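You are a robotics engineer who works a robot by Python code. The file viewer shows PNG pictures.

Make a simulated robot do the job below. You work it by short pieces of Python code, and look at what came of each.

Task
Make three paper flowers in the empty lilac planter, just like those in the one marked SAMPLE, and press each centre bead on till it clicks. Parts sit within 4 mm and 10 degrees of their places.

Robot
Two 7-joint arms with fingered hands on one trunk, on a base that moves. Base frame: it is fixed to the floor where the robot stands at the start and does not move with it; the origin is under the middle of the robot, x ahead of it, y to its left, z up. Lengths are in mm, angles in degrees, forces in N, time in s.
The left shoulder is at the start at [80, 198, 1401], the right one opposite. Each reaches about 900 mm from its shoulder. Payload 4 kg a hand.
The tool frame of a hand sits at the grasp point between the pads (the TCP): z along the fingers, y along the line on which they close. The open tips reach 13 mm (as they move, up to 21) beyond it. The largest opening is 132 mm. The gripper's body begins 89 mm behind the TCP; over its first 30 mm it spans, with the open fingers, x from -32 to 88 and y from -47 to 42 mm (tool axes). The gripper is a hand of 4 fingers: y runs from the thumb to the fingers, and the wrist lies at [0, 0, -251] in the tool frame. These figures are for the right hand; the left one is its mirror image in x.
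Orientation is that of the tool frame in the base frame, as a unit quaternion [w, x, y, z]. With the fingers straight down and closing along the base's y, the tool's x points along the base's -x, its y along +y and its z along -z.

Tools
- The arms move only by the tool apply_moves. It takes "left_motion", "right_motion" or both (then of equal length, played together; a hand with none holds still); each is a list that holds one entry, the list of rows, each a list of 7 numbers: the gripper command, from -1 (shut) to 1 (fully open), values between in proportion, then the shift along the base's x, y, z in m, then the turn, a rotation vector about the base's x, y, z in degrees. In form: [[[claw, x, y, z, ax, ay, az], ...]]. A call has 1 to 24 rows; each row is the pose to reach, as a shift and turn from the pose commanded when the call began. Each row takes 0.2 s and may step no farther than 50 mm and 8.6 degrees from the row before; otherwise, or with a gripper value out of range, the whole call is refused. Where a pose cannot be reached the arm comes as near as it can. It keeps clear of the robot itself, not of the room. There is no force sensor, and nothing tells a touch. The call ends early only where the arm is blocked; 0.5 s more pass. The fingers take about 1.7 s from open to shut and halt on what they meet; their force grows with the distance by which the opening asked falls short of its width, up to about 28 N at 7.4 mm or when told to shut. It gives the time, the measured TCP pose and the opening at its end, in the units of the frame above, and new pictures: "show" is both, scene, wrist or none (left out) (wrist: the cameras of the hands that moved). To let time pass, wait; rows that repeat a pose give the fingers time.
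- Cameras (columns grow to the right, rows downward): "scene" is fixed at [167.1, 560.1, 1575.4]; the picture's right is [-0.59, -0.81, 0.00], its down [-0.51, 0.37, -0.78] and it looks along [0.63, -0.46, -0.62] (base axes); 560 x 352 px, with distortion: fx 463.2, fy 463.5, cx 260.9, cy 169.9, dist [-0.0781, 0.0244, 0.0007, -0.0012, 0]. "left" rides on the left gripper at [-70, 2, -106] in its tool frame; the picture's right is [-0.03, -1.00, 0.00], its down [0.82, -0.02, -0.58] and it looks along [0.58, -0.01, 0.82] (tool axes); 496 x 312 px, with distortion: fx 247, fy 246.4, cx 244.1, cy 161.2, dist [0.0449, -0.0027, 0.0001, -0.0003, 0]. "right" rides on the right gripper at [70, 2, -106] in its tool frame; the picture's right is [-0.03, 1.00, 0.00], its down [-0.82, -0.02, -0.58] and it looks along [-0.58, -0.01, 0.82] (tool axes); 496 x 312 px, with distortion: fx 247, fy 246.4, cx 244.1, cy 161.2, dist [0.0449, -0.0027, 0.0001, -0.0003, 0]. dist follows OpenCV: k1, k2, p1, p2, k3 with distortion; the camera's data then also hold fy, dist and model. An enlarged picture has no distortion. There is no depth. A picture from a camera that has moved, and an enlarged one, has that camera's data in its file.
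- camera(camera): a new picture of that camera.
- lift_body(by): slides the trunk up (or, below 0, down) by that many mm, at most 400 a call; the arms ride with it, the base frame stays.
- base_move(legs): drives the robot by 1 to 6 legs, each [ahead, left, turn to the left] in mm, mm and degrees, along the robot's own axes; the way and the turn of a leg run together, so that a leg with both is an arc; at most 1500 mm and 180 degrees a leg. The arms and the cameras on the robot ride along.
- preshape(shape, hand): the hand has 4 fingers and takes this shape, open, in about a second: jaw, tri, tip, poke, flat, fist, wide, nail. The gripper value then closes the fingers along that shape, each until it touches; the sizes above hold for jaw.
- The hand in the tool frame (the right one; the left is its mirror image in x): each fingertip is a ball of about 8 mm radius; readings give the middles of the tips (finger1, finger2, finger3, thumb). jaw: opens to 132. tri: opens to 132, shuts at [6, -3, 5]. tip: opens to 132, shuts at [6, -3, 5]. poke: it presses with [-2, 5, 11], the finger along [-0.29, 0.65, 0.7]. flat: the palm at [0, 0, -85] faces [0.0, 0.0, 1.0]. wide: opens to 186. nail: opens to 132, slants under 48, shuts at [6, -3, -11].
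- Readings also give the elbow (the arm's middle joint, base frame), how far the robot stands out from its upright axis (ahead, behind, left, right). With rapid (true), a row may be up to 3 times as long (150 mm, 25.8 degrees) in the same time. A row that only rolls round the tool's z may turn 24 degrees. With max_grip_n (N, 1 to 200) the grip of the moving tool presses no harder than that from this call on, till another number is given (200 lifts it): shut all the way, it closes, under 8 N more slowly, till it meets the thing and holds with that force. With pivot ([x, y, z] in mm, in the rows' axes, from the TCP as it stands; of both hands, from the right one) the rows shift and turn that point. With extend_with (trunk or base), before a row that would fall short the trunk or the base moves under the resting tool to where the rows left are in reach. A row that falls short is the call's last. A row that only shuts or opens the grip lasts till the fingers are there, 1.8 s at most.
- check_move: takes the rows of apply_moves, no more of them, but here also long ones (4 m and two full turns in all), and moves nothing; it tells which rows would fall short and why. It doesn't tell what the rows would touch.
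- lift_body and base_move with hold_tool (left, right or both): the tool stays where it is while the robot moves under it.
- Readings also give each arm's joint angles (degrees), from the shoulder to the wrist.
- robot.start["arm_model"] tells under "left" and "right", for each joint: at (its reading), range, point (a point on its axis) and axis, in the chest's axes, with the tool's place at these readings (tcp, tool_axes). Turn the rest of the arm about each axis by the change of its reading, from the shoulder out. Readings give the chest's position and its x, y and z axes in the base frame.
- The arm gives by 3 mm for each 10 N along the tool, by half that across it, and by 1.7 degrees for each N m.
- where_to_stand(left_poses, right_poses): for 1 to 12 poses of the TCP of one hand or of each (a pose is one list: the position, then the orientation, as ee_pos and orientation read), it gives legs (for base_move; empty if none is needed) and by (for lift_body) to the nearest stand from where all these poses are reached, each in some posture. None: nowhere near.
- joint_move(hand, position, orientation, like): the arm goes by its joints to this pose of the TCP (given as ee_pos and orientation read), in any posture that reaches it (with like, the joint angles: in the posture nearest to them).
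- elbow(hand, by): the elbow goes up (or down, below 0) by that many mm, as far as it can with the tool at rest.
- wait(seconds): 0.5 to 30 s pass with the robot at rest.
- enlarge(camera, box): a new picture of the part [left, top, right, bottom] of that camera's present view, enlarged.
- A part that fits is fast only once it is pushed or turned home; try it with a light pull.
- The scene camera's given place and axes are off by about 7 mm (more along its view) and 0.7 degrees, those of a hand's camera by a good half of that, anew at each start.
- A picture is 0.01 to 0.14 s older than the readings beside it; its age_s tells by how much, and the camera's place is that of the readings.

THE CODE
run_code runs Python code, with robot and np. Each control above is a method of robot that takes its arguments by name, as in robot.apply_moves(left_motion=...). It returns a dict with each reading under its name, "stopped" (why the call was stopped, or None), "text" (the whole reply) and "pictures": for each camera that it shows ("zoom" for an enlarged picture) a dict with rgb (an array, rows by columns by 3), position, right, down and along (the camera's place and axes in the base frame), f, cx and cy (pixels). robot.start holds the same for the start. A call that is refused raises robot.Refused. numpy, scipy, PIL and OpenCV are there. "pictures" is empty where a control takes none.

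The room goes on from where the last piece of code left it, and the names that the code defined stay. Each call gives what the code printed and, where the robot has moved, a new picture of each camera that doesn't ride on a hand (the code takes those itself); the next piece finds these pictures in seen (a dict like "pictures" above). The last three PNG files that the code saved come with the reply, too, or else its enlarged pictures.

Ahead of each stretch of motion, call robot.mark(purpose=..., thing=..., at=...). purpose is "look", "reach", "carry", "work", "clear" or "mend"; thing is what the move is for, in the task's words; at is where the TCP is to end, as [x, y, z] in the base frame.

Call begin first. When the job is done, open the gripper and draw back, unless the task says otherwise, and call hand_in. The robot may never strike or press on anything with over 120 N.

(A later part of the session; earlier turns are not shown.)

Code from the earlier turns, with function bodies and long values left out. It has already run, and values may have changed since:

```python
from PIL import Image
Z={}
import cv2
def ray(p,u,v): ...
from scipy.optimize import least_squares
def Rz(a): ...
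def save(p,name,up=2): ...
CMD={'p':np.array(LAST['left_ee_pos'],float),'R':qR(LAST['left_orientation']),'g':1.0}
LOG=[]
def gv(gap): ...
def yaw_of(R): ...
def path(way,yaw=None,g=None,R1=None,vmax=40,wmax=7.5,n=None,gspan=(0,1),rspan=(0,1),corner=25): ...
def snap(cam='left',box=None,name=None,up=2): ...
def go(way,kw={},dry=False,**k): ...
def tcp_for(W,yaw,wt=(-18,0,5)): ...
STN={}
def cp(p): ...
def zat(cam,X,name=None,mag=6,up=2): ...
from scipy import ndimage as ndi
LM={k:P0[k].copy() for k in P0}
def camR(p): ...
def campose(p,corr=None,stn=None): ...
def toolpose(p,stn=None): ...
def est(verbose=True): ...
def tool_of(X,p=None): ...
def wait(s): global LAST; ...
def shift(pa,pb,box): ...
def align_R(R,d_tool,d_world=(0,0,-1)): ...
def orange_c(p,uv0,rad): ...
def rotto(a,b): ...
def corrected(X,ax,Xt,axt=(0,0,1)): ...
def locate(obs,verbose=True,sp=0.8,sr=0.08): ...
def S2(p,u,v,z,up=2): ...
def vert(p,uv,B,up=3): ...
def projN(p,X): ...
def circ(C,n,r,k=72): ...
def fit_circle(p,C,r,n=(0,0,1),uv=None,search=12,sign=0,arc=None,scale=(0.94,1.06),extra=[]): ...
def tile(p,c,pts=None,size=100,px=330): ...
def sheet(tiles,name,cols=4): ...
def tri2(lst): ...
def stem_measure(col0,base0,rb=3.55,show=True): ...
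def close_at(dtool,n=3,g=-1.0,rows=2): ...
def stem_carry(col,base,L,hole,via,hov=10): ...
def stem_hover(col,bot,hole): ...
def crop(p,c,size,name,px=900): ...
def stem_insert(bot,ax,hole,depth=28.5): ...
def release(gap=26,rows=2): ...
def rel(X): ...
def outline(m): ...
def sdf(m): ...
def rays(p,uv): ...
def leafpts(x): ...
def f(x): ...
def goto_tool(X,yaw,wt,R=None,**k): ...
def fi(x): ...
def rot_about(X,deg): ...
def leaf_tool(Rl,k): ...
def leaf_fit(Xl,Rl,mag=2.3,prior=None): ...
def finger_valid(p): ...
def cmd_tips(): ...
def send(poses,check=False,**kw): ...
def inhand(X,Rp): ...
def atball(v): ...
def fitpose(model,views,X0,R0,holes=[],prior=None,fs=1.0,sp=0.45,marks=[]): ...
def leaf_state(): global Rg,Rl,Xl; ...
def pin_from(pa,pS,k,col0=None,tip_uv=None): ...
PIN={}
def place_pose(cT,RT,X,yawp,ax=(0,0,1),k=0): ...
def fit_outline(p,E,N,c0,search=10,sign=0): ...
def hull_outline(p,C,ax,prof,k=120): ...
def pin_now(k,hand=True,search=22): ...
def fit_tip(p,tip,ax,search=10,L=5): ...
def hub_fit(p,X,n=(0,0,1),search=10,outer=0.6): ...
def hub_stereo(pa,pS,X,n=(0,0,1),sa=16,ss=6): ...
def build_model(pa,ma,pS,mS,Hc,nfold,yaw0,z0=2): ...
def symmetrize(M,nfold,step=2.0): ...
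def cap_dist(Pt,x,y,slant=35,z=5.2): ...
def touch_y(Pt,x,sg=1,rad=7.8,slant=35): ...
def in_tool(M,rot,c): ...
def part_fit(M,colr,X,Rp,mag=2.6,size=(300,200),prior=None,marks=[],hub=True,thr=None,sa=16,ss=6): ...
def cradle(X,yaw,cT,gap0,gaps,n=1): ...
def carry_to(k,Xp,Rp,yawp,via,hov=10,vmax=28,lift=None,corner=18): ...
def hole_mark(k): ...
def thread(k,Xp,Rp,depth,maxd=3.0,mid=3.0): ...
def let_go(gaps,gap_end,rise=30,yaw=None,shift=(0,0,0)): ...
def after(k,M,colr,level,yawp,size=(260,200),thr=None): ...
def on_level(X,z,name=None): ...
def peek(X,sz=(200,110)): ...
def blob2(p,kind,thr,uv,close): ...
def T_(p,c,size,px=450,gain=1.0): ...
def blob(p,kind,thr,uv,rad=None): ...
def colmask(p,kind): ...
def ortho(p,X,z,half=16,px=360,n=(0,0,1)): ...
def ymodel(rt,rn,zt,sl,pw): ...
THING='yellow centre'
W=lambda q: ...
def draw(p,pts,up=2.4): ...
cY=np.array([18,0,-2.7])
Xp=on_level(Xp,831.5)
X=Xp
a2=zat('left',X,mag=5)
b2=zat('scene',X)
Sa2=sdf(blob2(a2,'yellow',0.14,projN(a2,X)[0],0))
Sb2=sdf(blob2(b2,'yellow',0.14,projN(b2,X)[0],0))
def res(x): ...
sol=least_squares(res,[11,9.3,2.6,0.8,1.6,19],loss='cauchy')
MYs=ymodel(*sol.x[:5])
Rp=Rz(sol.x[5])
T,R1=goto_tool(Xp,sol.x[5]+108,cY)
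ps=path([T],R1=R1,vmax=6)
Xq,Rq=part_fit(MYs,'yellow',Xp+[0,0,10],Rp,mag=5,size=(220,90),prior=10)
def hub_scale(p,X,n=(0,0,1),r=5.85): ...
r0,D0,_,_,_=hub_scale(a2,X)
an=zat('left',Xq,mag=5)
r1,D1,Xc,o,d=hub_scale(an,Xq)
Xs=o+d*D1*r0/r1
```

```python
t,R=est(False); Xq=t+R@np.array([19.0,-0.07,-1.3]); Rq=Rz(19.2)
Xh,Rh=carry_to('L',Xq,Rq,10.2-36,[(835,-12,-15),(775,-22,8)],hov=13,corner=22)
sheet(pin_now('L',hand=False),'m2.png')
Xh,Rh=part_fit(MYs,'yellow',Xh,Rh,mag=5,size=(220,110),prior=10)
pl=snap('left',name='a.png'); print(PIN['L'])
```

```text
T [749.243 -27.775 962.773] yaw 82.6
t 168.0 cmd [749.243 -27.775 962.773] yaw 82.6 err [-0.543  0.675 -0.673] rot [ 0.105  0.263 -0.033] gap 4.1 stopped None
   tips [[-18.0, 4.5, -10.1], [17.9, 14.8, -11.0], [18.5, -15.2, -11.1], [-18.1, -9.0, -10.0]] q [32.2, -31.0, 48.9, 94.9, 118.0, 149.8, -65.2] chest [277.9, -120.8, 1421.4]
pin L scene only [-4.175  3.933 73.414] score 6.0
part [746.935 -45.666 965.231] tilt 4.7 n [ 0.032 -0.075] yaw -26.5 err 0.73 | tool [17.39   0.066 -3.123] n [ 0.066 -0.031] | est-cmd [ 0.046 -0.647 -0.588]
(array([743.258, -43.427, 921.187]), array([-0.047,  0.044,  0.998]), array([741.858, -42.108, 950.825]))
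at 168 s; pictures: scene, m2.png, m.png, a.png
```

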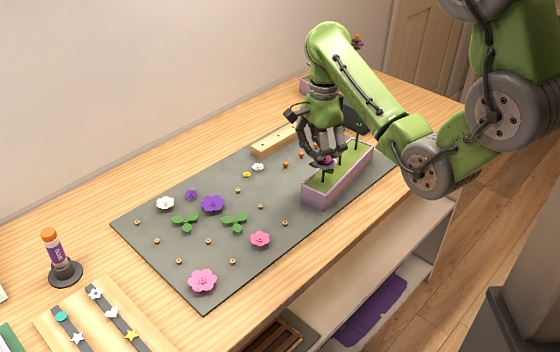

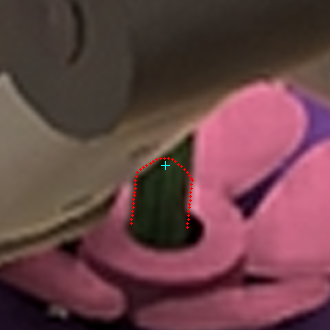

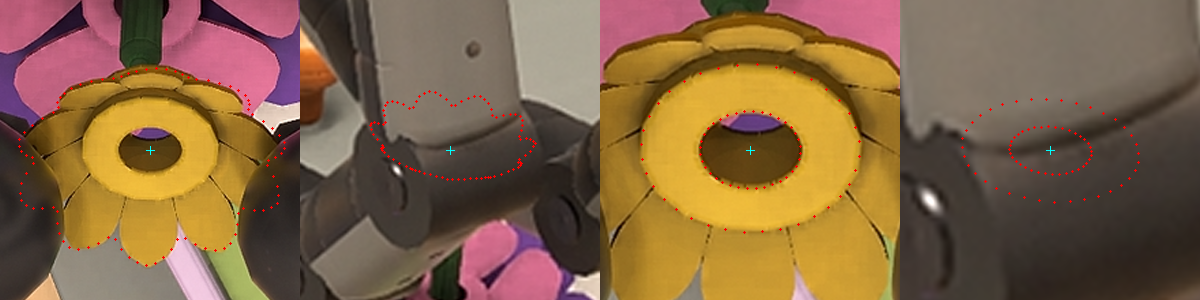

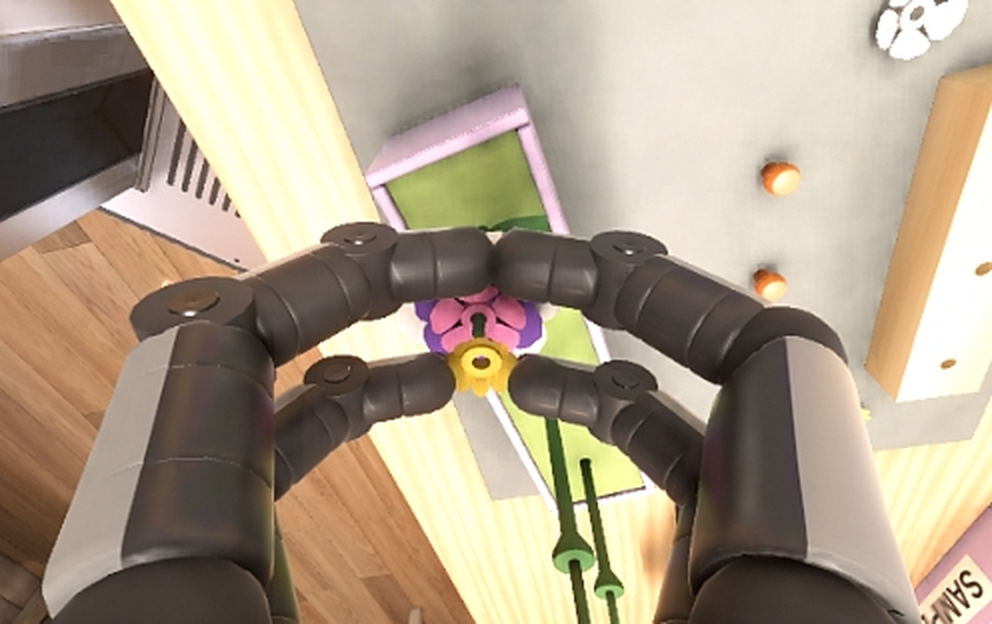

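```python
hole=LM['holeL']; tip=hole+[0.6,-0.35,73.6]; ax=(tip-hole+[0,0,15]); ax/=np.linalg.norm(ax); PIN['L']=(tip-ax*29.7,ax,tip)
def hubtex(p,X,Rp,half=7.2,px=288):
    g=np.linspace(-half,half,px); xx,yy=np.meshgrid(g,g)
    P=X+np.stack([xx,yy,0*xx],-1).reshape(-1,3)@Rp.T; uv=projN(p,P).reshape(px,px,2).astype(np.float32)
    return cv2.remap(p['rgb'],uv[...,0],uv[...,1],cv2.INTER_CUBIC)
def edge_r(p,X,Rp,r,sign,w=0.6):
    im=cv2.GaussianBlur(np.log(p['rgb'].astype(np.float32)+10),(0,0),0.6); rs=np.arange(r-w,r+w,0.01); A=np.arange(0,360,2.0); out=[]
    for a_ in np.radians(A):
        P=X+np.outer(rs,Rp@[np.cos(a_),np.sin(a_),0]); q=projN(p,P).astype(np.float32)
        v=ndi.map_coordinates(im.sum(2),[q[:,1],q[:,0]],order=3); g=sign*np.gradient(v); out.append(rs[g.argmax()])
    return A,np.array(out)
t,R=est(False); Xh=t+R@np.array([19.0,-0.07,-1.3])
ac=zat('left',Xh,mag=5); ts=[]
for p,X0 in [(a2,X),(an,None),(ac,Xh)]:
    tt,RR=toolpose(p)
    if X0 is None: X0=tt+RR@np.array([19.0,-0.07,-1.3])
    uv,s,sc,E=hub_fit(p,X0,search=20); o,d=ray(cp(p),*uv); X0=o+d*((X0-o)@d); Rr=Rz(yaw_of(RR)-90)
    A,ro=edge_r(p,X0,Rr,5.8,-1); A,ri=edge_r(p,X0,Rr,2.65,1,0.4)
    h=(np.abs(np.sin(np.radians(A)))<0.35); l=np.cos(np.radians(A))<0; v=~h&(np.abs(np.cos(np.radians(A)))<0.35); up=np.sin(np.radians(A))>0
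    print(RR.T@(X0-tt),'D %.1f'%np.linalg.norm(X0-o),'outer w %.3f h %.3f'%(np.median(ro[h&l])+np.median(ro[h&~l]),np.median(ro[v&up])+np.median(ro[v&~up])),'inner w %.3f h %.3f'%(np.median(ri[h&l])+np.median(ri[h&~l]),np.median(ri[v&up])+np.median(ri[v&~up])))
    ts.append(hubtex(p,X0,Rr,13,420))
sheet(ts,'m.png'); save(ac,'m2.png',2)
```

```text
[17.949  0.615  9.628] D 149.0 outer w 11.550 h 11.780 inner w 5.390 h 5.170
[19.    -0.058 -1.3  ] D 141.1 outer w 11.480 h 11.460 inner w 5.320 h 4.940
[18.962  0.096 -1.267] D 141.1 outer w 11.470 h 11.290 inner w 5.310 h 4.820
at 168 s; pictures: m.png, m2.png
```

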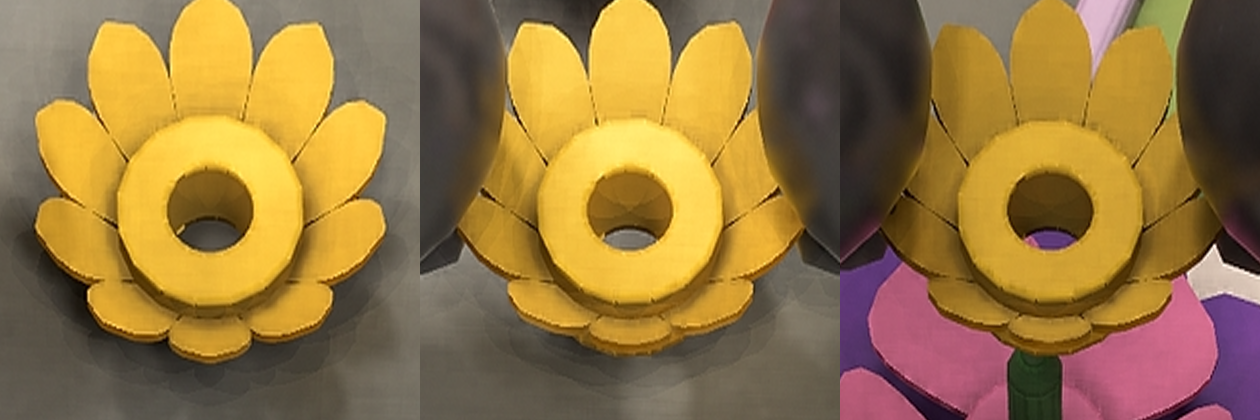

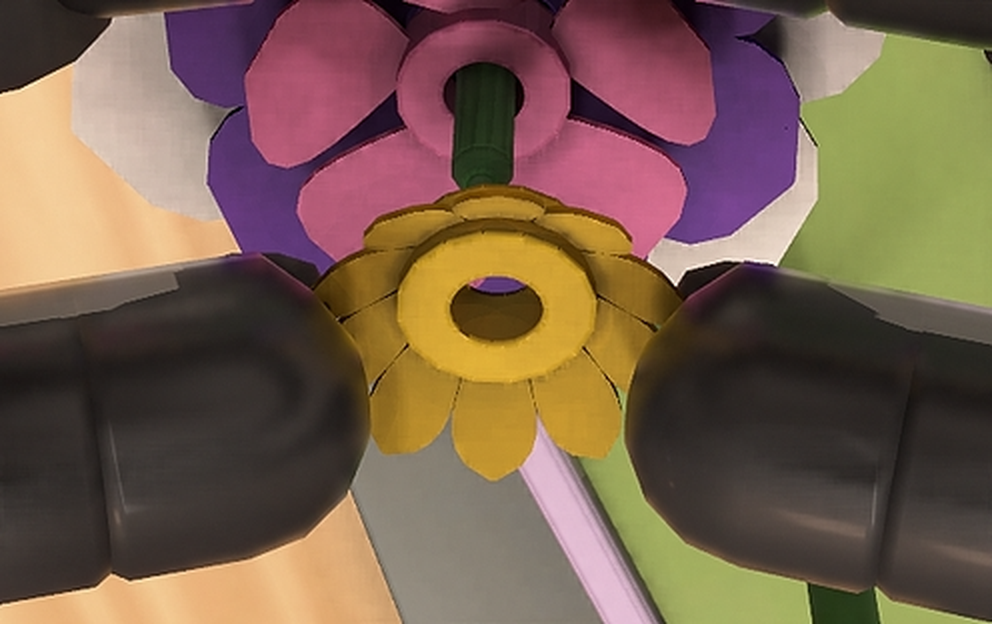

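```python
STN.pop(('left',len(LOG)-1),None)
Pk=np.array([746.6,-47.3,940.4]); pz=zat('left',Pk+[0,0,6],mag=6)
uv,s,sc,E=fit_circle(pz,Pk,5.8,search=16,sign=0,scale=(0.97,1.03)); print(uv-projN(pz,Pk)[0],s,sc)
uvt,sct,Et=fit_tip(pz,PIN['L'][2],PIN['L'][1],search=14); print(uvt-projN(pz,PIN['L'][2])[0],sct)
locate([(pz,Pk,uv)],sp=0.6)
t,R=est(); Xh=t+R@np.array([19.7,0.1,-0.4]); print(Xh,Xh-PIN['L'][2],R.T@(Xh-PIN['L'][2]))
col,ax,tip=PIN['L']; A=np.radians(np.arange(0,360,6)); ring=np.vstack([tip-ax*h+1.9*np.c_[np.cos(A),np.sin(A),0*A] for h in (1.6,10.6)])
sheet([tile(pz,uv,E,200,500),tile(pz,uvt,Et,200,500),tile(pz,projN(pz,tip)[0],projN(pz,ring),200,500)],'m.png')
```

```text
[-9.067 -0.967] 0.9875 4.320546935320421
[-7.3  2.1] 5.789562417838414
locate [ 0.846 -0.165  0.04 ] [-0.008 -0.028  0.02 ] res mm [0.028 0.004]
est-cmd [ 1.259 -0.252 -0.838] [ 0.051  0.009 -0.221]
[747.787 -47.54  962.25 ] [ 1.154 -1.149 11.239] [  0.936  -1.184 -11.256]
at 168 s; pictures: m.png
```

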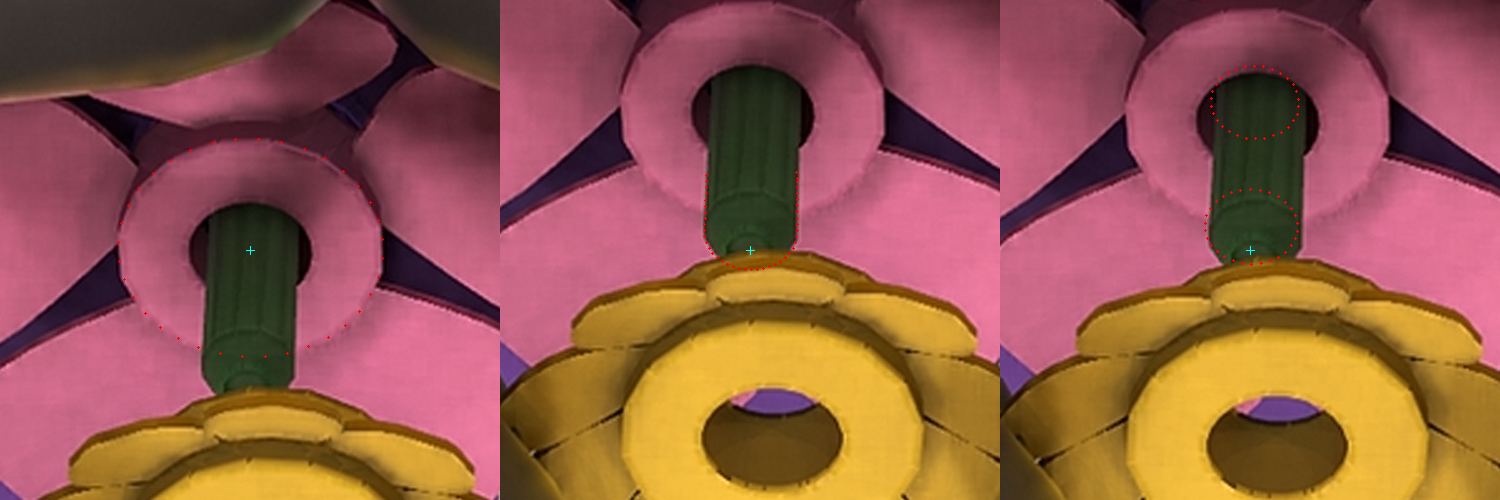

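```python
Rh=rotto([0,0,1],R@np.array([0.06,0,-1]))@Rz(-26); Xh=t+R@np.array([19.5,0.05,-0.4])
Xs=thread('L',Xh,Rh,4.2)
peek(Xs,(260,130))
```

```text
offset [-1.17   0.73   0.011] hub top above tip 11.25151161260698
t 169.7 cmd [747.969 -26.984 947.333] yaw 82.6 err [1.231 1.284 5.167] rot [-0.239 -0.04   0.043] gap 5.0 stopped None
   tips [[-18.0, 4.5, -10.1], [18.7, 13.9, -11.0], [18.3, -14.5, -11.6], [-18.1, -9.0, -10.0]] q [32.6, -29.7, 45.4, 95.9, 121.0, 146.5, -62.7] chest [276.0, -120.2, 1421.5]
at 170 s; pictures: scene, m3.png
```

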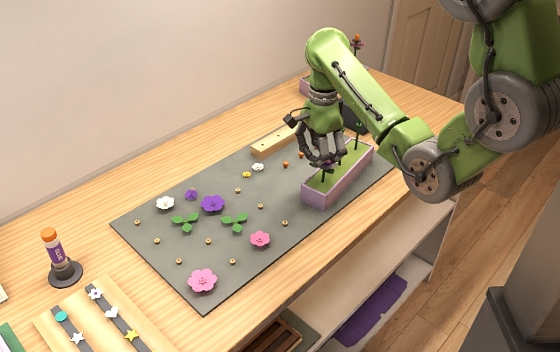

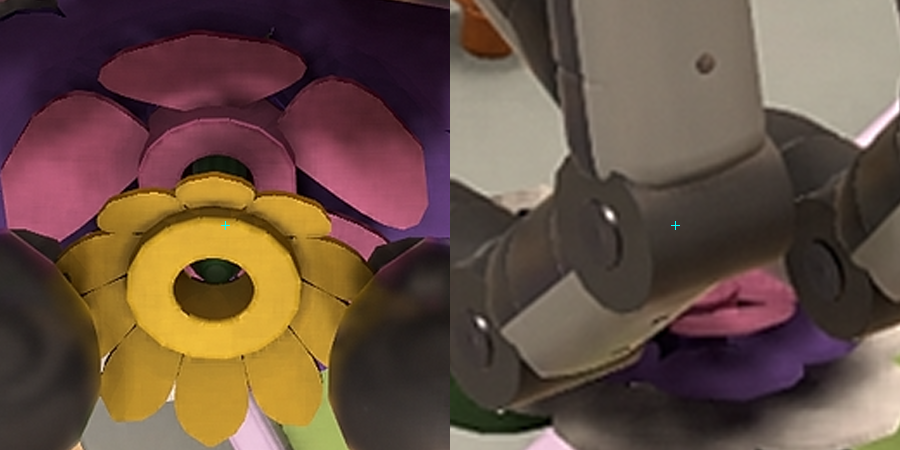

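```python
t,R=est(); Xh=t+R@np.array([18.2,0.05,-2.4]); pz=zat('left',Xh,mag=6)
uv,s,sc,E=hub_fit(pz,Xh,search=30); o,d=ray(cp(pz),*uv); Xh=o+d*((Xh-o)@d); print(Xh,tool_of(Xh),s)
Rr=Rz(yaw_of(R)-90); A,ro=edge_r(pz,Xh,Rr,5.8,-1); A,ri=edge_r(pz,Xh,Rr,2.65,1,0.4)
print('outer w %.3f h %.3f'%(np.median(ro[h&l])+np.median(ro[h&~l]),np.median(ro[v&up])+np.median(ro[v&~up])) if isinstance(h,np.ndarray) else '')
hh=(np.abs(np.sin(np.radians(A)))<0.35); print('w',np.median(ro[hh&l])+np.median(ro[hh&~l]),np.median(ri[hh&l])+np.median(ri[hh&~l]))
A_=np.radians(np.arange(0,360,4)); ring=np.vstack([Xh-[0,0,z]+2.7*np.c_[np.cos(A_),np.sin(A_),0*A_] for z in (0,4.5)])
q=dict(pz); q['rgb']=(255*(pz['rgb']/255.)**0.6).astype(np.uint8)
sheet([tile(q,uv,projN(pz,ring),130,700),tile(q,uv,None,130,700)],'m.png')
print(projN(pz,PIN['L'][2])[0]-uv)
b=zat('scene',PIN['L'][0],name='m2.png')
```

```text
est-cmd [0.788 0.808 4.409] [-0.28  -0.001 -0.007]
[746.078 -45.263 955.094] [19.277  0.218 -3.325] 0.9916666666666667
outer w 11.510 h 12.210
w 11.509999999999977 5.329999999999982
[  7.832 -19.241]
at 170 s; pictures: m.png, m2.png
```

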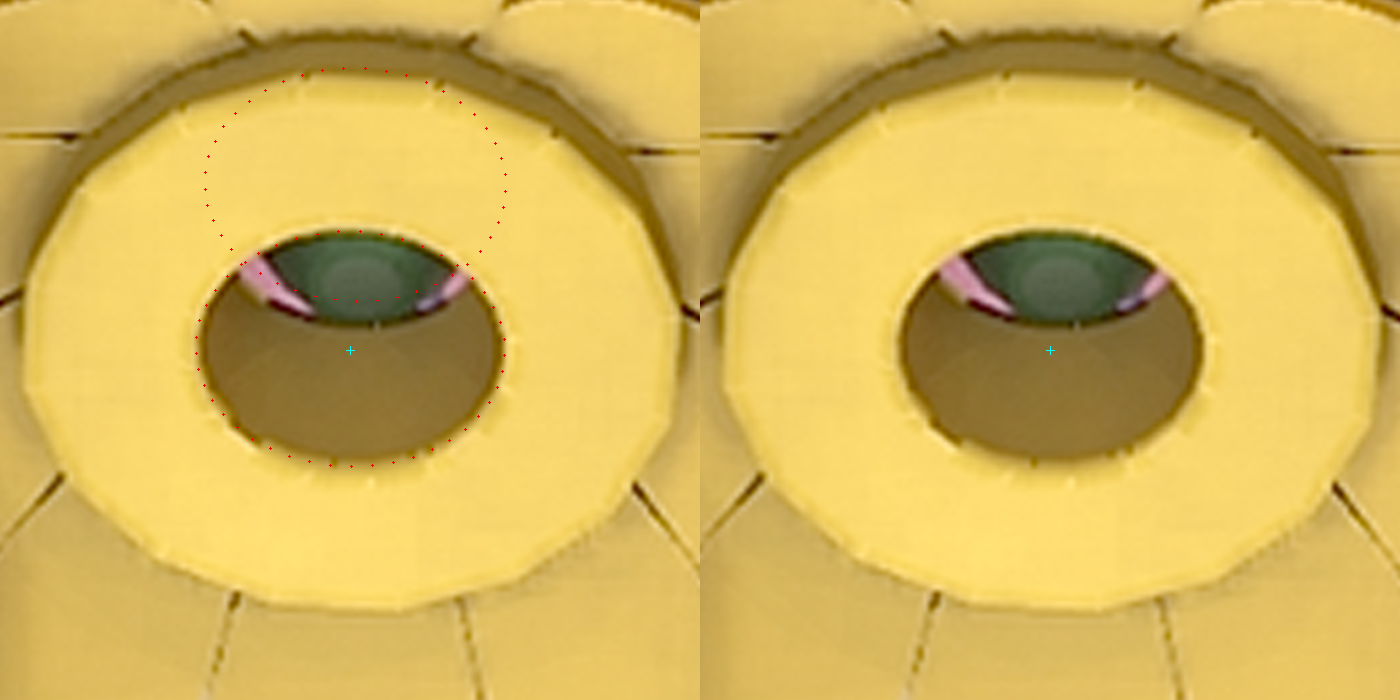

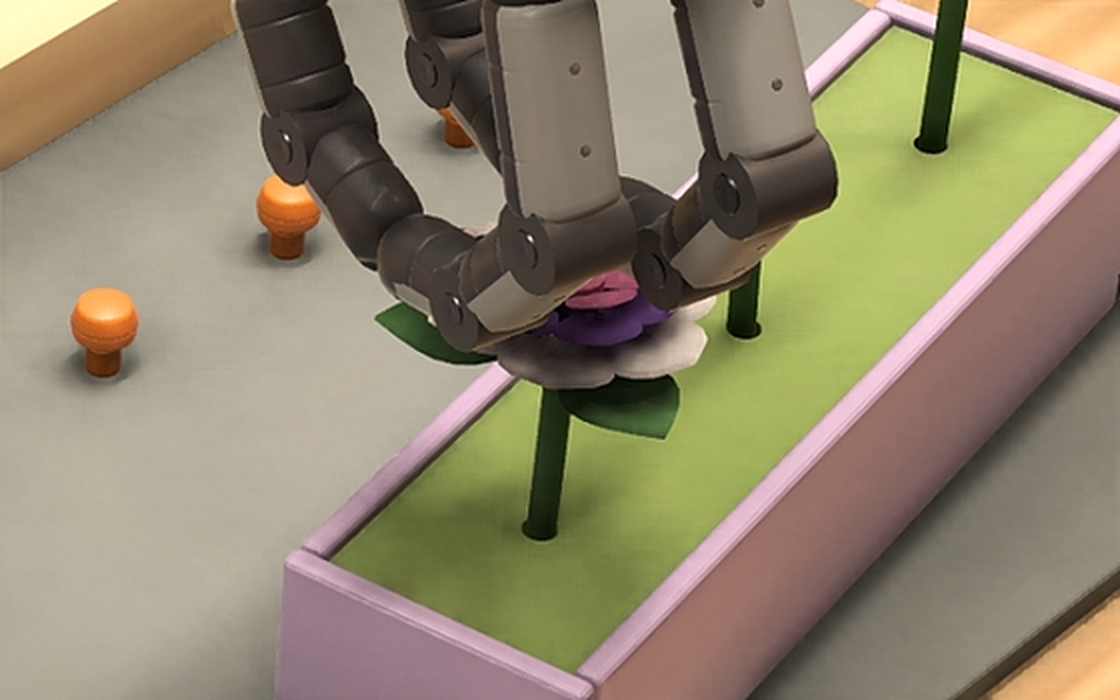

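```python
robot.mark(purpose='mend',thing=THING,at=[float(a) for a in CMD['p']])
p0=CMD['p'].copy(); ex=CMD['R'][:,0]; Rc=CMD['R']
send([(p0+[0,0,3]+ex*0.3,Rc,-1.0),(p0+[0,0,5.5]+ex*0.9,Rc,-1.0)])
t,R=est(); Xh=t+R@np.array([18.8,0.05,-2.0]); pz=zat('left',Xh,mag=6)
uv,s,sc,E=hub_fit(pz,Xh,search=30); o,d=ray(cp(pz),*uv); Xh=o+d*((Xh-o)@d); print(Xh,tool_of(Xh),s)
q=dict(pz); q['rgb']=(255*(pz['rgb']/255.)**0.6).astype(np.uint8)
sheet([tile(q,uv,None,130,600),tile(q,uv,None,300,600)],'m.png')
```

```text
t 170.4 cmd [747.853 -27.877 952.829] yaw 82.6 err [ 0.547  0.377 -0.229] rot [0.019 0.187 0.042] gap 4.6 stopped None
   tips [[-18.0, 4.5, -10.1], [17.4, 15.1, -10.7], [18.1, -15.1, -11.0], [-18.1, -9.0, -10.0]] q [32.2, -30.1, 46.1, 95.7, 120.2, 147.2, -63.0] chest [278.1, -120.1, 1422.0]
est-cmd [ 0.83  -0.302 -0.449] [ 0.089  0.15  -0.064]
[746.18  -46.807 954.281] [18.786  0.079 -1.988] 0.9791666666666666
at 170 s; pictures: scene, m.png
```

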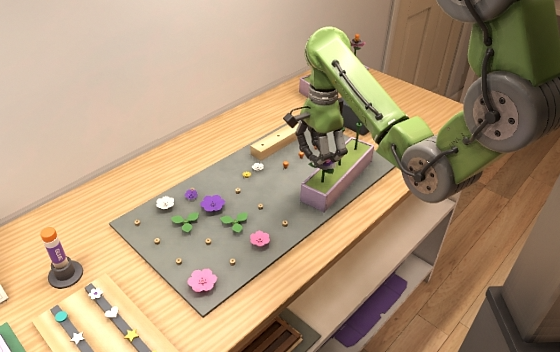

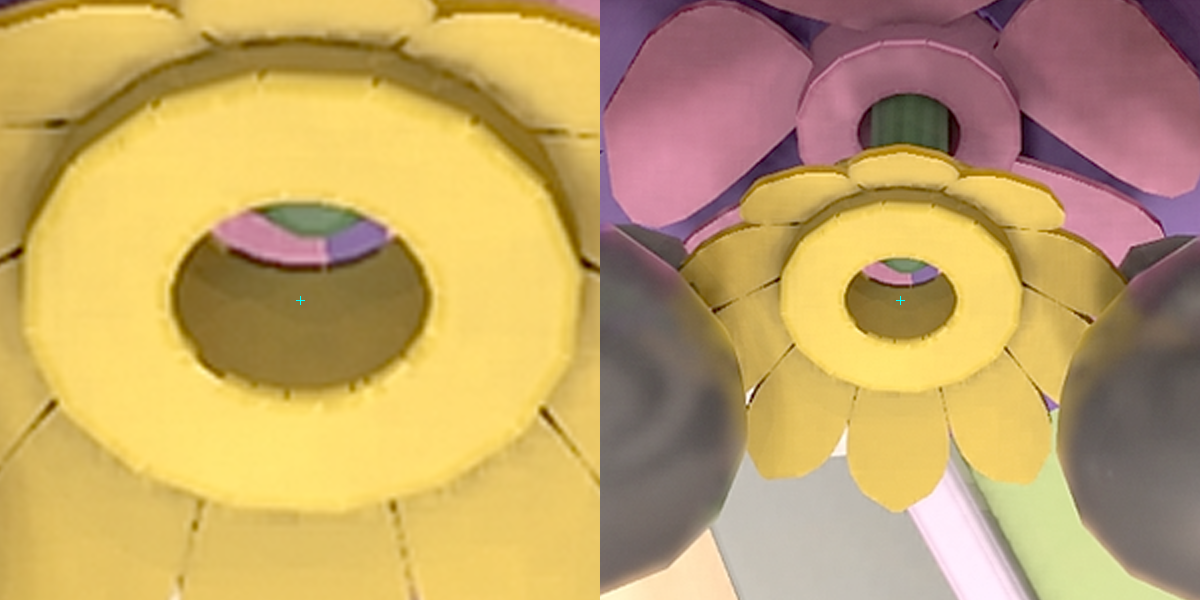

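```python
robot.mark(purpose='carry',thing=THING,at=[float(a) for a in CMD['p']-[0,0,6]])
p0=CMD['p'].copy()
send([(p0-[0,0,z],Rc,-1.0) for z in [1.2,2.8,4.5,6.0]])
peek(Xh-[0,0,6],(260,130))
```

```text
t 171.6 cmd [747.853 -27.877 946.829] yaw 82.6 err [ 1.547  0.177 -0.429] rot [0.019 0.187 0.042] gap 4.6 stopped None
   tips [[-18.0, 4.5, -10.1], [17.4, 15.1, -10.7], [18.1, -15.1, -11.0], [-18.1, -9.0, -10.0]] q [32.2, -29.5, 44.5, 96.0, 121.4, 145.6, -61.8] chest [277.9, -120.0, 1422.1]
at 172 s; pictures: scene, m3.png
```

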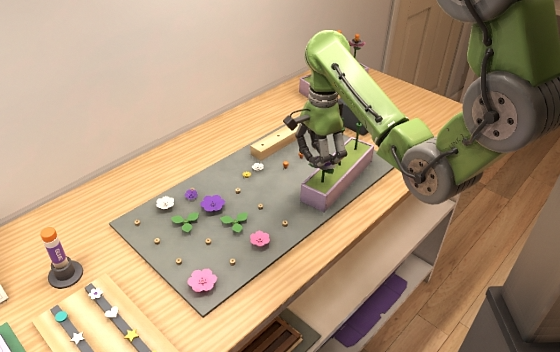

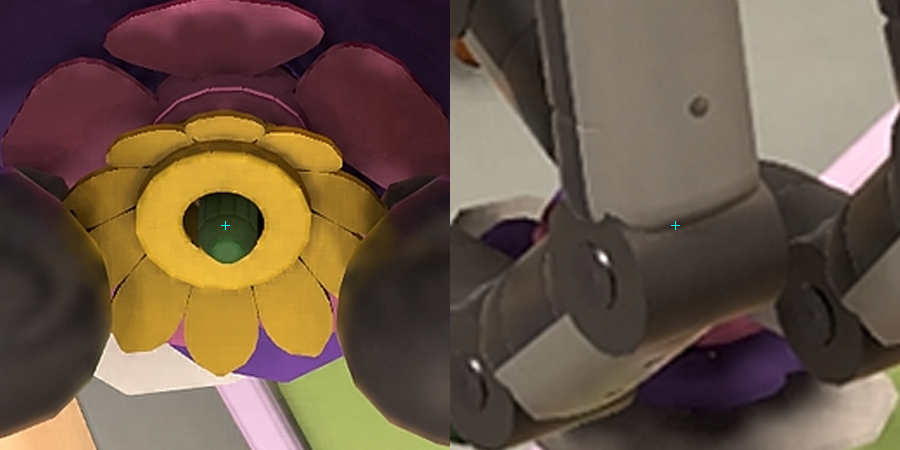

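```python
let_go([14,18,22],24,rise=30,yaw=100,shift=(8,0,0))
X_,R_=after('L',MYs,'yellow',5,10.2,size=(260,130))
pl=snap('left',name='a.png')
```

```text
t 174.7 cmd [755.853 -27.877 976.829] yaw 100.0 err [ 0.847  1.877 -0.529] rot [-0.088  0.074 -0.022] gap 22.5 stopped None
   tips [[-17.2, 20.1, -10.4], [18.3, 19.6, -10.8], [17.4, -19.2, -10.1], [-18.3, -19.9, -11.4]] q [32.7, -29.6, 49.2, 95.8, 114.0, 155.1, -52.5] chest [277.8, -120.1, 1422.1]
pin L scene only [-2.661  2.695 73.519] score 4.4
   stereo [-1.395  2.02  72.032] 1.17 len 87.06622227300652 score 3.8
part [744.035 -44.72  946.496] tilt 2.0 n [-0.027 -0.021] yaw 11.4 err 0.52 | tool [15.855 13.582 30.744] n [0.018 0.031] | est-cmd [-1.162  1.206  0.354]
seat height over collar 23.8 (want 25.0) off axis [ 0.528 -1.237  0.054]
at 175 s; pictures: scene, m2.png, m.png, a.png
```

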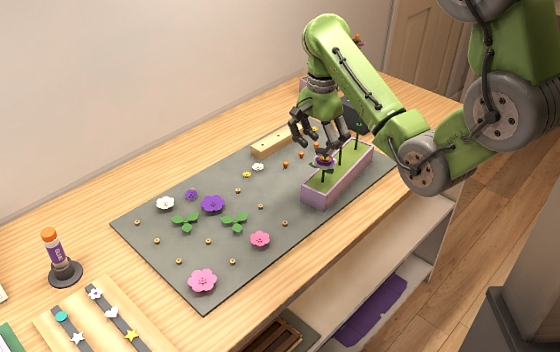

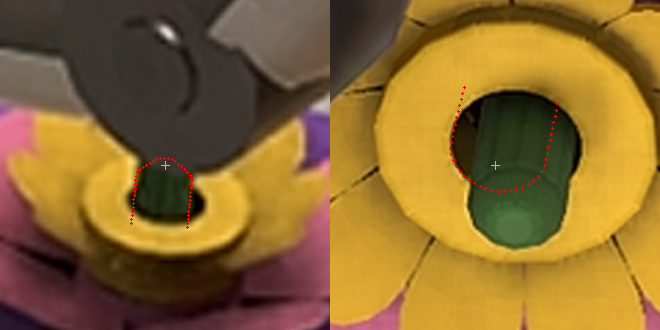

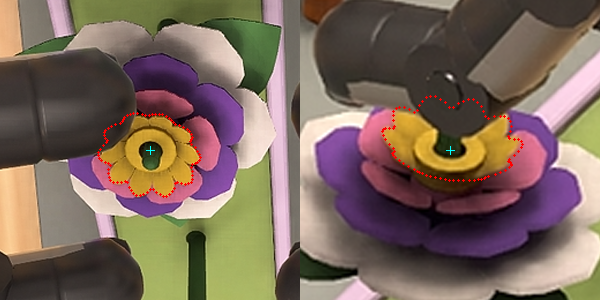

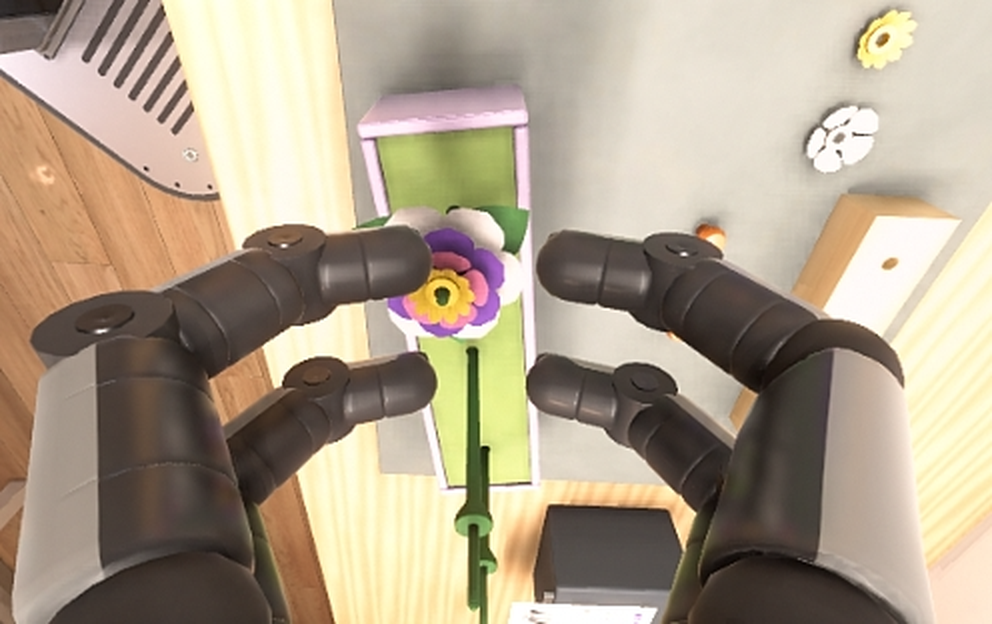

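```python
PIN['L']=(tip-ax*29.7,ax,tip); print(PIN['L'])
for k in ['b1','b2','b3']: print(k,LM[k])
ts=[]
def bead_side(p,X,half=14,px=560):
    # picture on the upright plane through X that faces the camera
    o=campose(p)[0]; d=X-o; e=np.cross(d,[0,0,1]); e/=np.linalg.norm(e); d/=np.linalg.norm(d); u=np.cross(e,d)
    g=np.linspace(-half,half,px); xx,yy=np.meshgrid(g,g); P=X+xx.reshape(-1,1)*e-yy.reshape(-1,1)*u
    uv=projN(p,P).reshape(px,px,2).astype(np.float32); t=cv2.remap(p['rgb'],uv[...,0],uv[...,1],cv2.INTER_CUBIC)
    for k in range(-12,13,2):
        c=int(px/2+k*px/2/half); cv2.line(t,(c,0),(c,8),(0,255,255)); cv2.line(t,(0,c),(8,c),(0,255,255))
    print('elev %.1f'%np.degrees(np.arcsin(-d[2]))); return t
for k in ['b1','b2']:
    b=zat('scene',LM[k]); ts.append(bead_side(b,np.array(LM[k])-[0,0,3]))
sheet(ts,'m.png')
im=Z['s1']['rgb']; Image.fromarray(cv2.resize(im[90:230,180:320],None,fx=6,fy=6,interpolation=cv2.INTER_CUBIC)).save('m2.png')
```

```text
(array([746.432, -46.274, 921.311]), array([ 0.007, -0.004,  1.   ]), array([746.633, -46.391, 951.011]))
b1 [894.984 -46.133 833.602]
b2 [ 904.437 -106.622  833.068]
b3 [ 901.761 -169.08   840.751]
elev 38.1
elev 36.8
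at 175 s; pictures: m.png, m2.png
```

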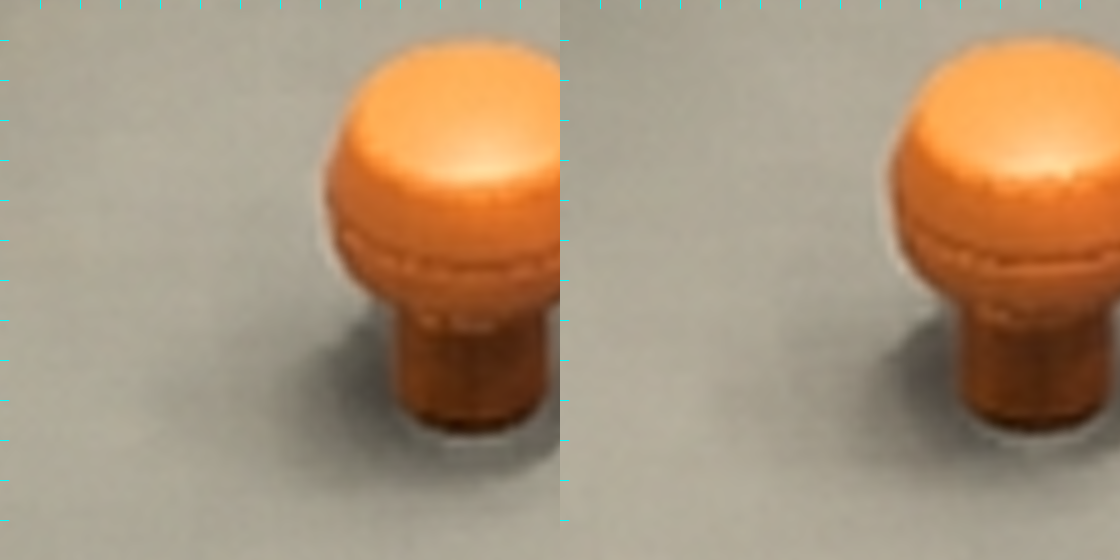

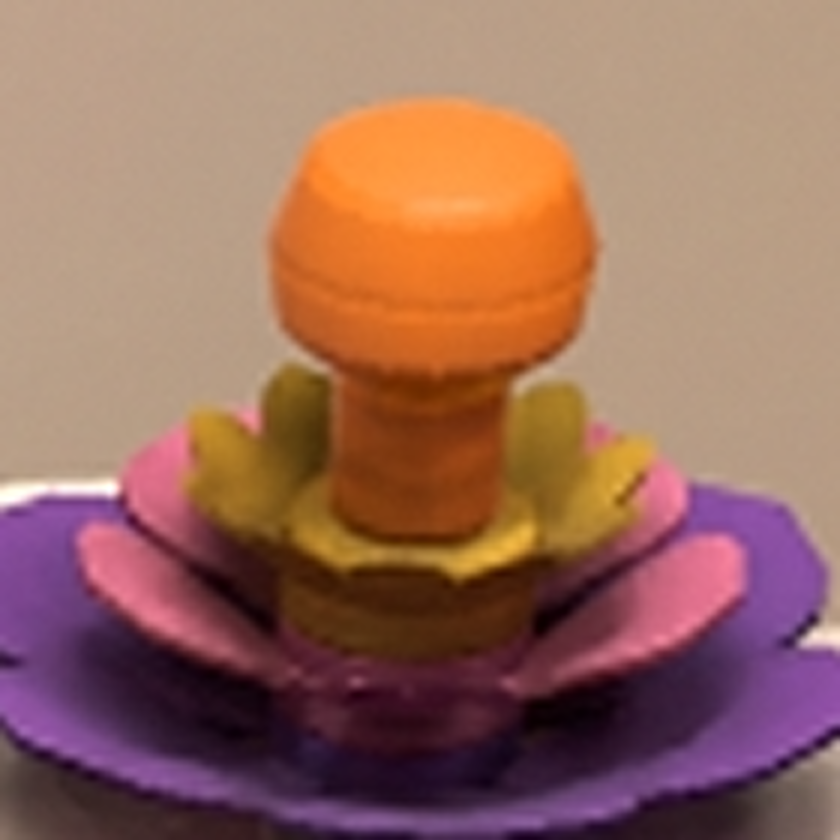

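```python
DIRS=np.radians(np.arange(0,360,4)); DN=np.c_[np.cos(DIRS),np.sin(DIRS)]
def rings(prof,X,n):
    Rr=rotto([0,0,1],n); A=np.radians(np.arange(0,360,7.5))
    return np.vstack([X+np.c_[r*np.cos(A),r*np.sin(A),np.full_like(A,z)]@Rr.T for z,r in prof])
def sil_dist(p,profs,X,n,pts):
    ds=[]
    for prof in profs:
        uv=projN(p,rings(prof,X,n)); h=(uv@DN.T).max(0); ds.append((pts@DN.T-h).max(1))
    return np.min(ds,0)
def contour(p,f,thr,uv,up=3):
    g=cv2.resize(ndi.gaussian_filter(f,0.5).astype(np.float32),None,fx=up,fy=up,interpolation=cv2.INTER_LINEAR); m=ndi.binary_fill_holes(g>thr); lab,n=ndi.label(m)
    k=lab[int(uv[1]*up),int(uv[0]*up)]; c=outline(lab==k); return (c[::2]+0.5)/up-0.5
def orange(p):
    im=p['rgb'].astype(float); r,g,b=im[:,:,0],im[:,:,1],im[:,:,2]; return np.minimum((r-b)/(r+g+b+20),(r-g)/(r+g+b+20)*2.2)
def bprof(x): return [[(0,x[0]),(11,x[0])],[(x[1],x[2]),(x[3],x[4]),(x[5],x[6]),(x[5]+x[7],x[6]*0.55)]]
G={'b1':[884,-49,826.9],'b2':[893,-109,826.9],'b3':[901.8,-169.1,826.9]}; V=[]
for k in G:
    X=np.array(G[k])
    for cam in ['scene']:
        p=zat(cam,X+[0,0,10]); V.append((k,p,contour(p,orange(p),0.2,projN(p,X+[0,0,13])[0])))
ks=list(G)
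def res(x):
    out=[sil_dist(p,bprof(x),np.r_[x[8+2*ks.index(k):10+2*ks.index(k)],826.9],[0,0,1],c) for k,p,c in V]
    return np.r_[np.concatenate(out),(x[:8]-x0[:8])*2]
x0=np.r_[3.9,10.2,5.8,13,7.5,17.5,5.7,0.6,np.concatenate([G[k][:2] for k in ks])]
sol=least_squares(res,x0,loss='cauchy',f_scale=0.5); print(sol.x,np.median(np.abs(sol.fun)))
sheet([tile(p,c.mean(0),np.repeat(c,1,0),70,400) for k,p,c in V],'m.png')
```

```text
[   3.746    9.459    6.728   12.898    7.287   16.866    5.966    0.6    886.042  -51.165  894.404 -110.756  902.62  -170.19 ] 0.10701182126624786
at 175 s; pictures: m.png
```

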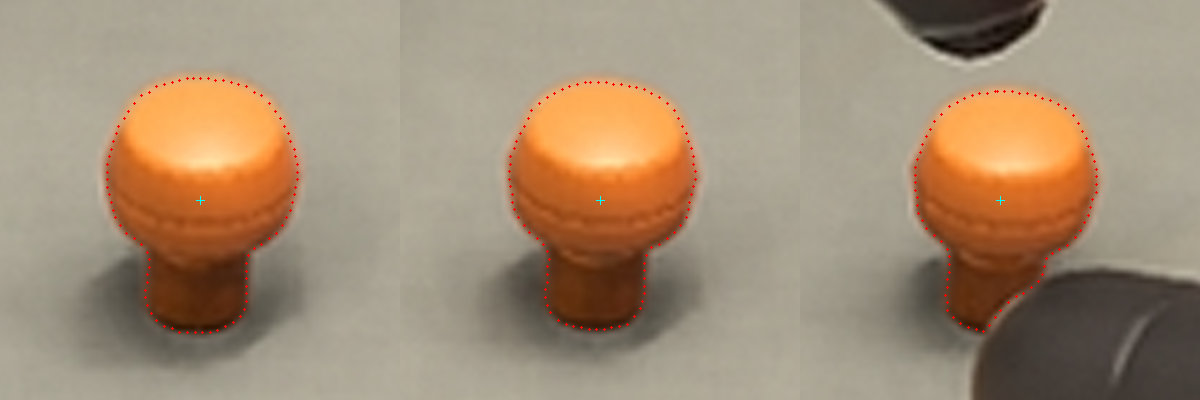

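```python
BP=bprof(sol.x); BEAD={k:np.r_[sol.x[8+2*i:10+2*i],826.9] for i,k in enumerate(ks)}
THING='centre bead'; Xb=BEAD['b1']; cB=np.array([-18,0,10.4]); T=tcp_for(Xb,104,cB); print(T)
robot.mark(purpose='reach',thing=THING,at=[float(a) for a in T])
go([[850,-50,972],T+[0,0,50],T+[0,0,13]],yaw=104,g=gv(21),vmax=36)
sheet(pin_now('L',hand=False),'m2.png')
pa=zat('left',Xb+[0,0,10],mag=6); pS=zat('scene',Xb+[0,0,10])
def bead_lines(p,X,n):
    c0,E,N=hull_outline(p,X,n,[(r,z) for z,r in BP[1]]); c1,E1,N1=hull_outline(p,X,n,[(r,z) for z,r in BP[0]]); return np.vstack([E+c0,E1+c1])
sheet([tile(pa,projN(pa,Xb+[0,0,10])[0],bead_lines(pa,Xb,[0,0,1]),300,550),tile(pS,projN(pS,Xb+[0,0,10])[0],bead_lines(pS,Xb,[0,0,1]),90,550)],'m.png')
pl=snap('left',name='a.png')
```

```text
[890.396 -68.63  837.3  ]
t 177.0 cmd [890.396 -68.63  850.3  ] yaw 104.0 err [ 1.204  0.33  -0.5  ] rot [-0.09   0.071 -0.192] gap 20.9 stopped None
   tips [[-18.9, 18.0, -11.6], [18.2, 17.8, -11.8], [18.1, -17.8, -10.8], [-17.9, -18.9, -11.2]] q [28.4, 9.9, 13.9, 70.0, 141.9, 115.0, -16.5] chest [278.6, -120.3, 1422.1]
pin L scene only [ 0.059 -0.213 73.6  ] score 7.1
at 177 s; pictures: scene, m2.png, m.png, a.png
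```

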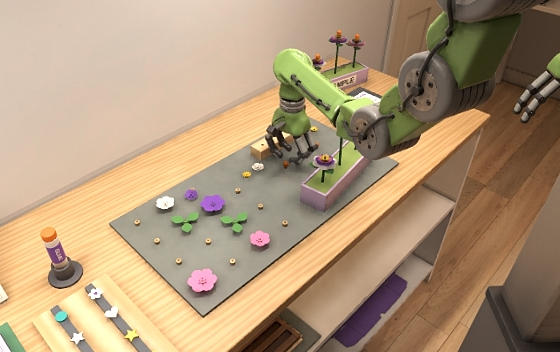

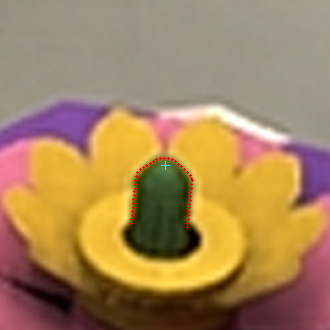

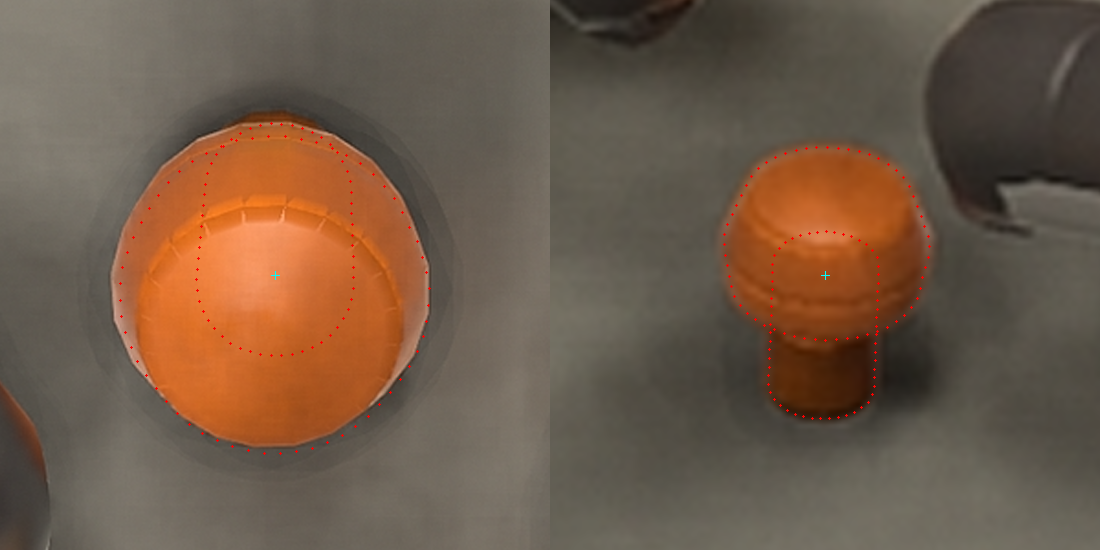

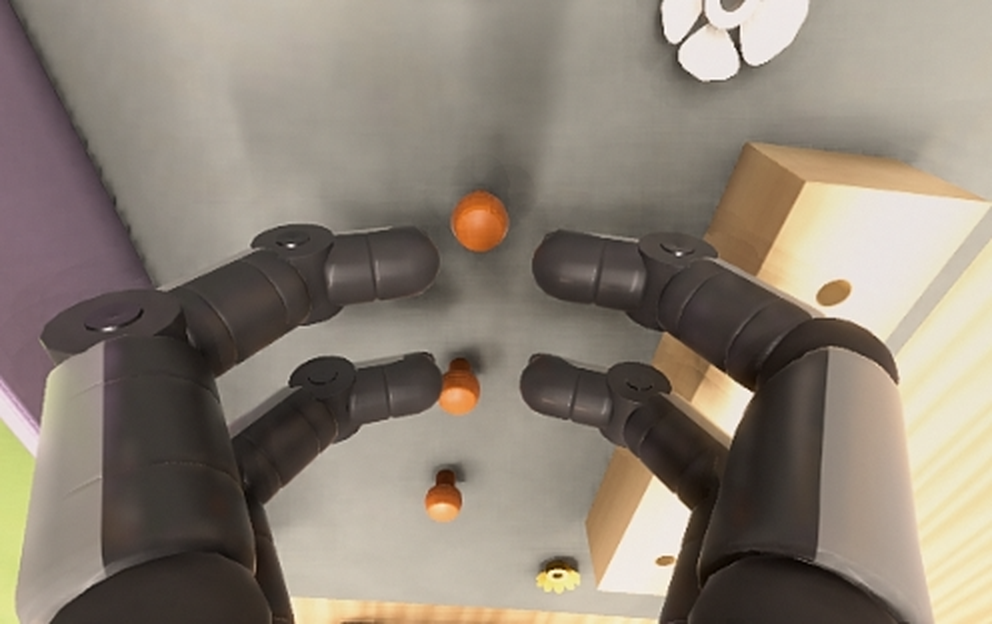

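```python
def orange2(p):
    im=ndi.gaussian_filter(p['rgb'].astype(float),(0.4,0.4,0)); r,g,b=im[:,:,0],im[:,:,1],im[:,:,2]; s=r+g+b+25
    return np.minimum(np.minimum((r-b)/s,(r-g)/s*2.2),np.minimum(((r-g)-0.42*(r-b))/s*6+0.2,(g-b)/s*3+0.14))
def bead_fit(X,n=(0,0,1),z=None,prior=6,cams=('left','scene'),marks=[],sp=0.45,prof=False,sx=None):
    global BP
    X=np.array(X,float); n=np.array(n,float); V=[]
    for cam in cams:
        p=zat(cam,X+[0,0,10]); f=orange2(p); c=contour(p,f,0.17,projN(p,X+n*13)[0])
        im=ndi.gaussian_filter(p['rgb'].astype(float),(1,1,0)); mx=im.max(2); mn=im.min(2); k=4 if cam=='left' else 2
        dark=ndi.binary_dilation(ndi.binary_opening((mx<80)&(mx-mn<22)&(im[:,:,1]-im[:,:,2]<7),iterations=k),iterations=k+2)
        c=c[~dark[np.clip(c[:,1].round().astype(int),0,dark.shape[0]-1),np.clip(c[:,0].round().astype(int),0,dark.shape[1]-1)]]
        c=c[::max(1,len(c)//120)]; V.append((p,c))
    key=('left',len(LOG)-1); s0=STN.get(key,(np.zeros(3),np.zeros(3))); b0=np.array([BP[0][0][1],*BP[1][0],*BP[1][1],*BP[1][2],BP[1][3][0]-BP[1][2][0]])
    def f(x):
        STN[key]=(x[5:8],s0[1]); nn=n+[x[3]/30,x[4]/30,0]; nn/=np.linalg.norm(nn); Xn=X+x[:3]; P_=bprof(b0+x[8:]) if prof else BP; out=[]
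        for p,c in V:
            r=sil_dist(p,P_,Xn,nn,c); fs=1.2 if p['cam']=='left' else 0.5; out.append(np.sign(r)*np.sqrt(np.log1p((r/fs)**2))*0.6)
        for p,Xm,uv in marks: out.append((projN(p,Xm)[0]-uv)*(0.7 if p['cam']=='left' else 2))
        out+= [x[3:5]/30/np.radians(prior),x[5:8]/sp]
        if z is not None: out.append([(Xn[2]-z)/0.1])
        if sx is not None: out.append(x[:3]/sx)
        if prof: out.append(x[8:]/0.5)
        return np.concatenate(out)
    x=least_squares(f,np.r_[np.zeros(5),s0[0],np.zeros(8 if prof else 0)],jac='3-point',max_nfev=50).x; f(x)
    nn=n+[x[3]/30,x[4]/30,0]; nn/=np.linalg.norm(nn); Xn=X+x[:3]
    if prof: BP=bprof(b0+x[8:]); print(b0+x[8:])
    ts=[]
    for p,c in V:
        ts.append(tile(p,projN(p,Xn+nn*8)[0],bead_lines(p,Xn,nn),330 if p['cam']=='left' else 100,400)); ts.append(tile(p,projN(p,Xn+nn*8)[0],np.repeat(c,2,0),330 if p['cam']=='left' else 100,400))
    sheet(ts,'m.png'); t,R=est(False)
    print('bead',Xn,'tilt %.1f'%np.degrees(np.arccos(nn[2])),nn[:2],'| tool',R.T@(Xn-t),(R.T@nn)[:2],'| est-cmd',t-CMD['p'],'res',[round(float(np.median(np.abs(sil_dist(p,BP,Xn,nn,c)))),2) for p,c in V])
    return Xn,nn
Xb,nb=bead_fit(BEAD['b1'],z=826.9,prior=0.2,prof=True)
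```

```text
[ 3.896  9.408  6.911 12.705  7.32  17.169  6.112  0.6  ]
bead [886.057 -51.064 826.909] tilt 0.1 [-0.001  0.   ] | tool [-18.897   1.175  22.699] [0.001 0.003] | est-cmd [ 1.293 -0.474 -0.663] res [0.34, 0.12]
at 177 s; pictures: m.png
```

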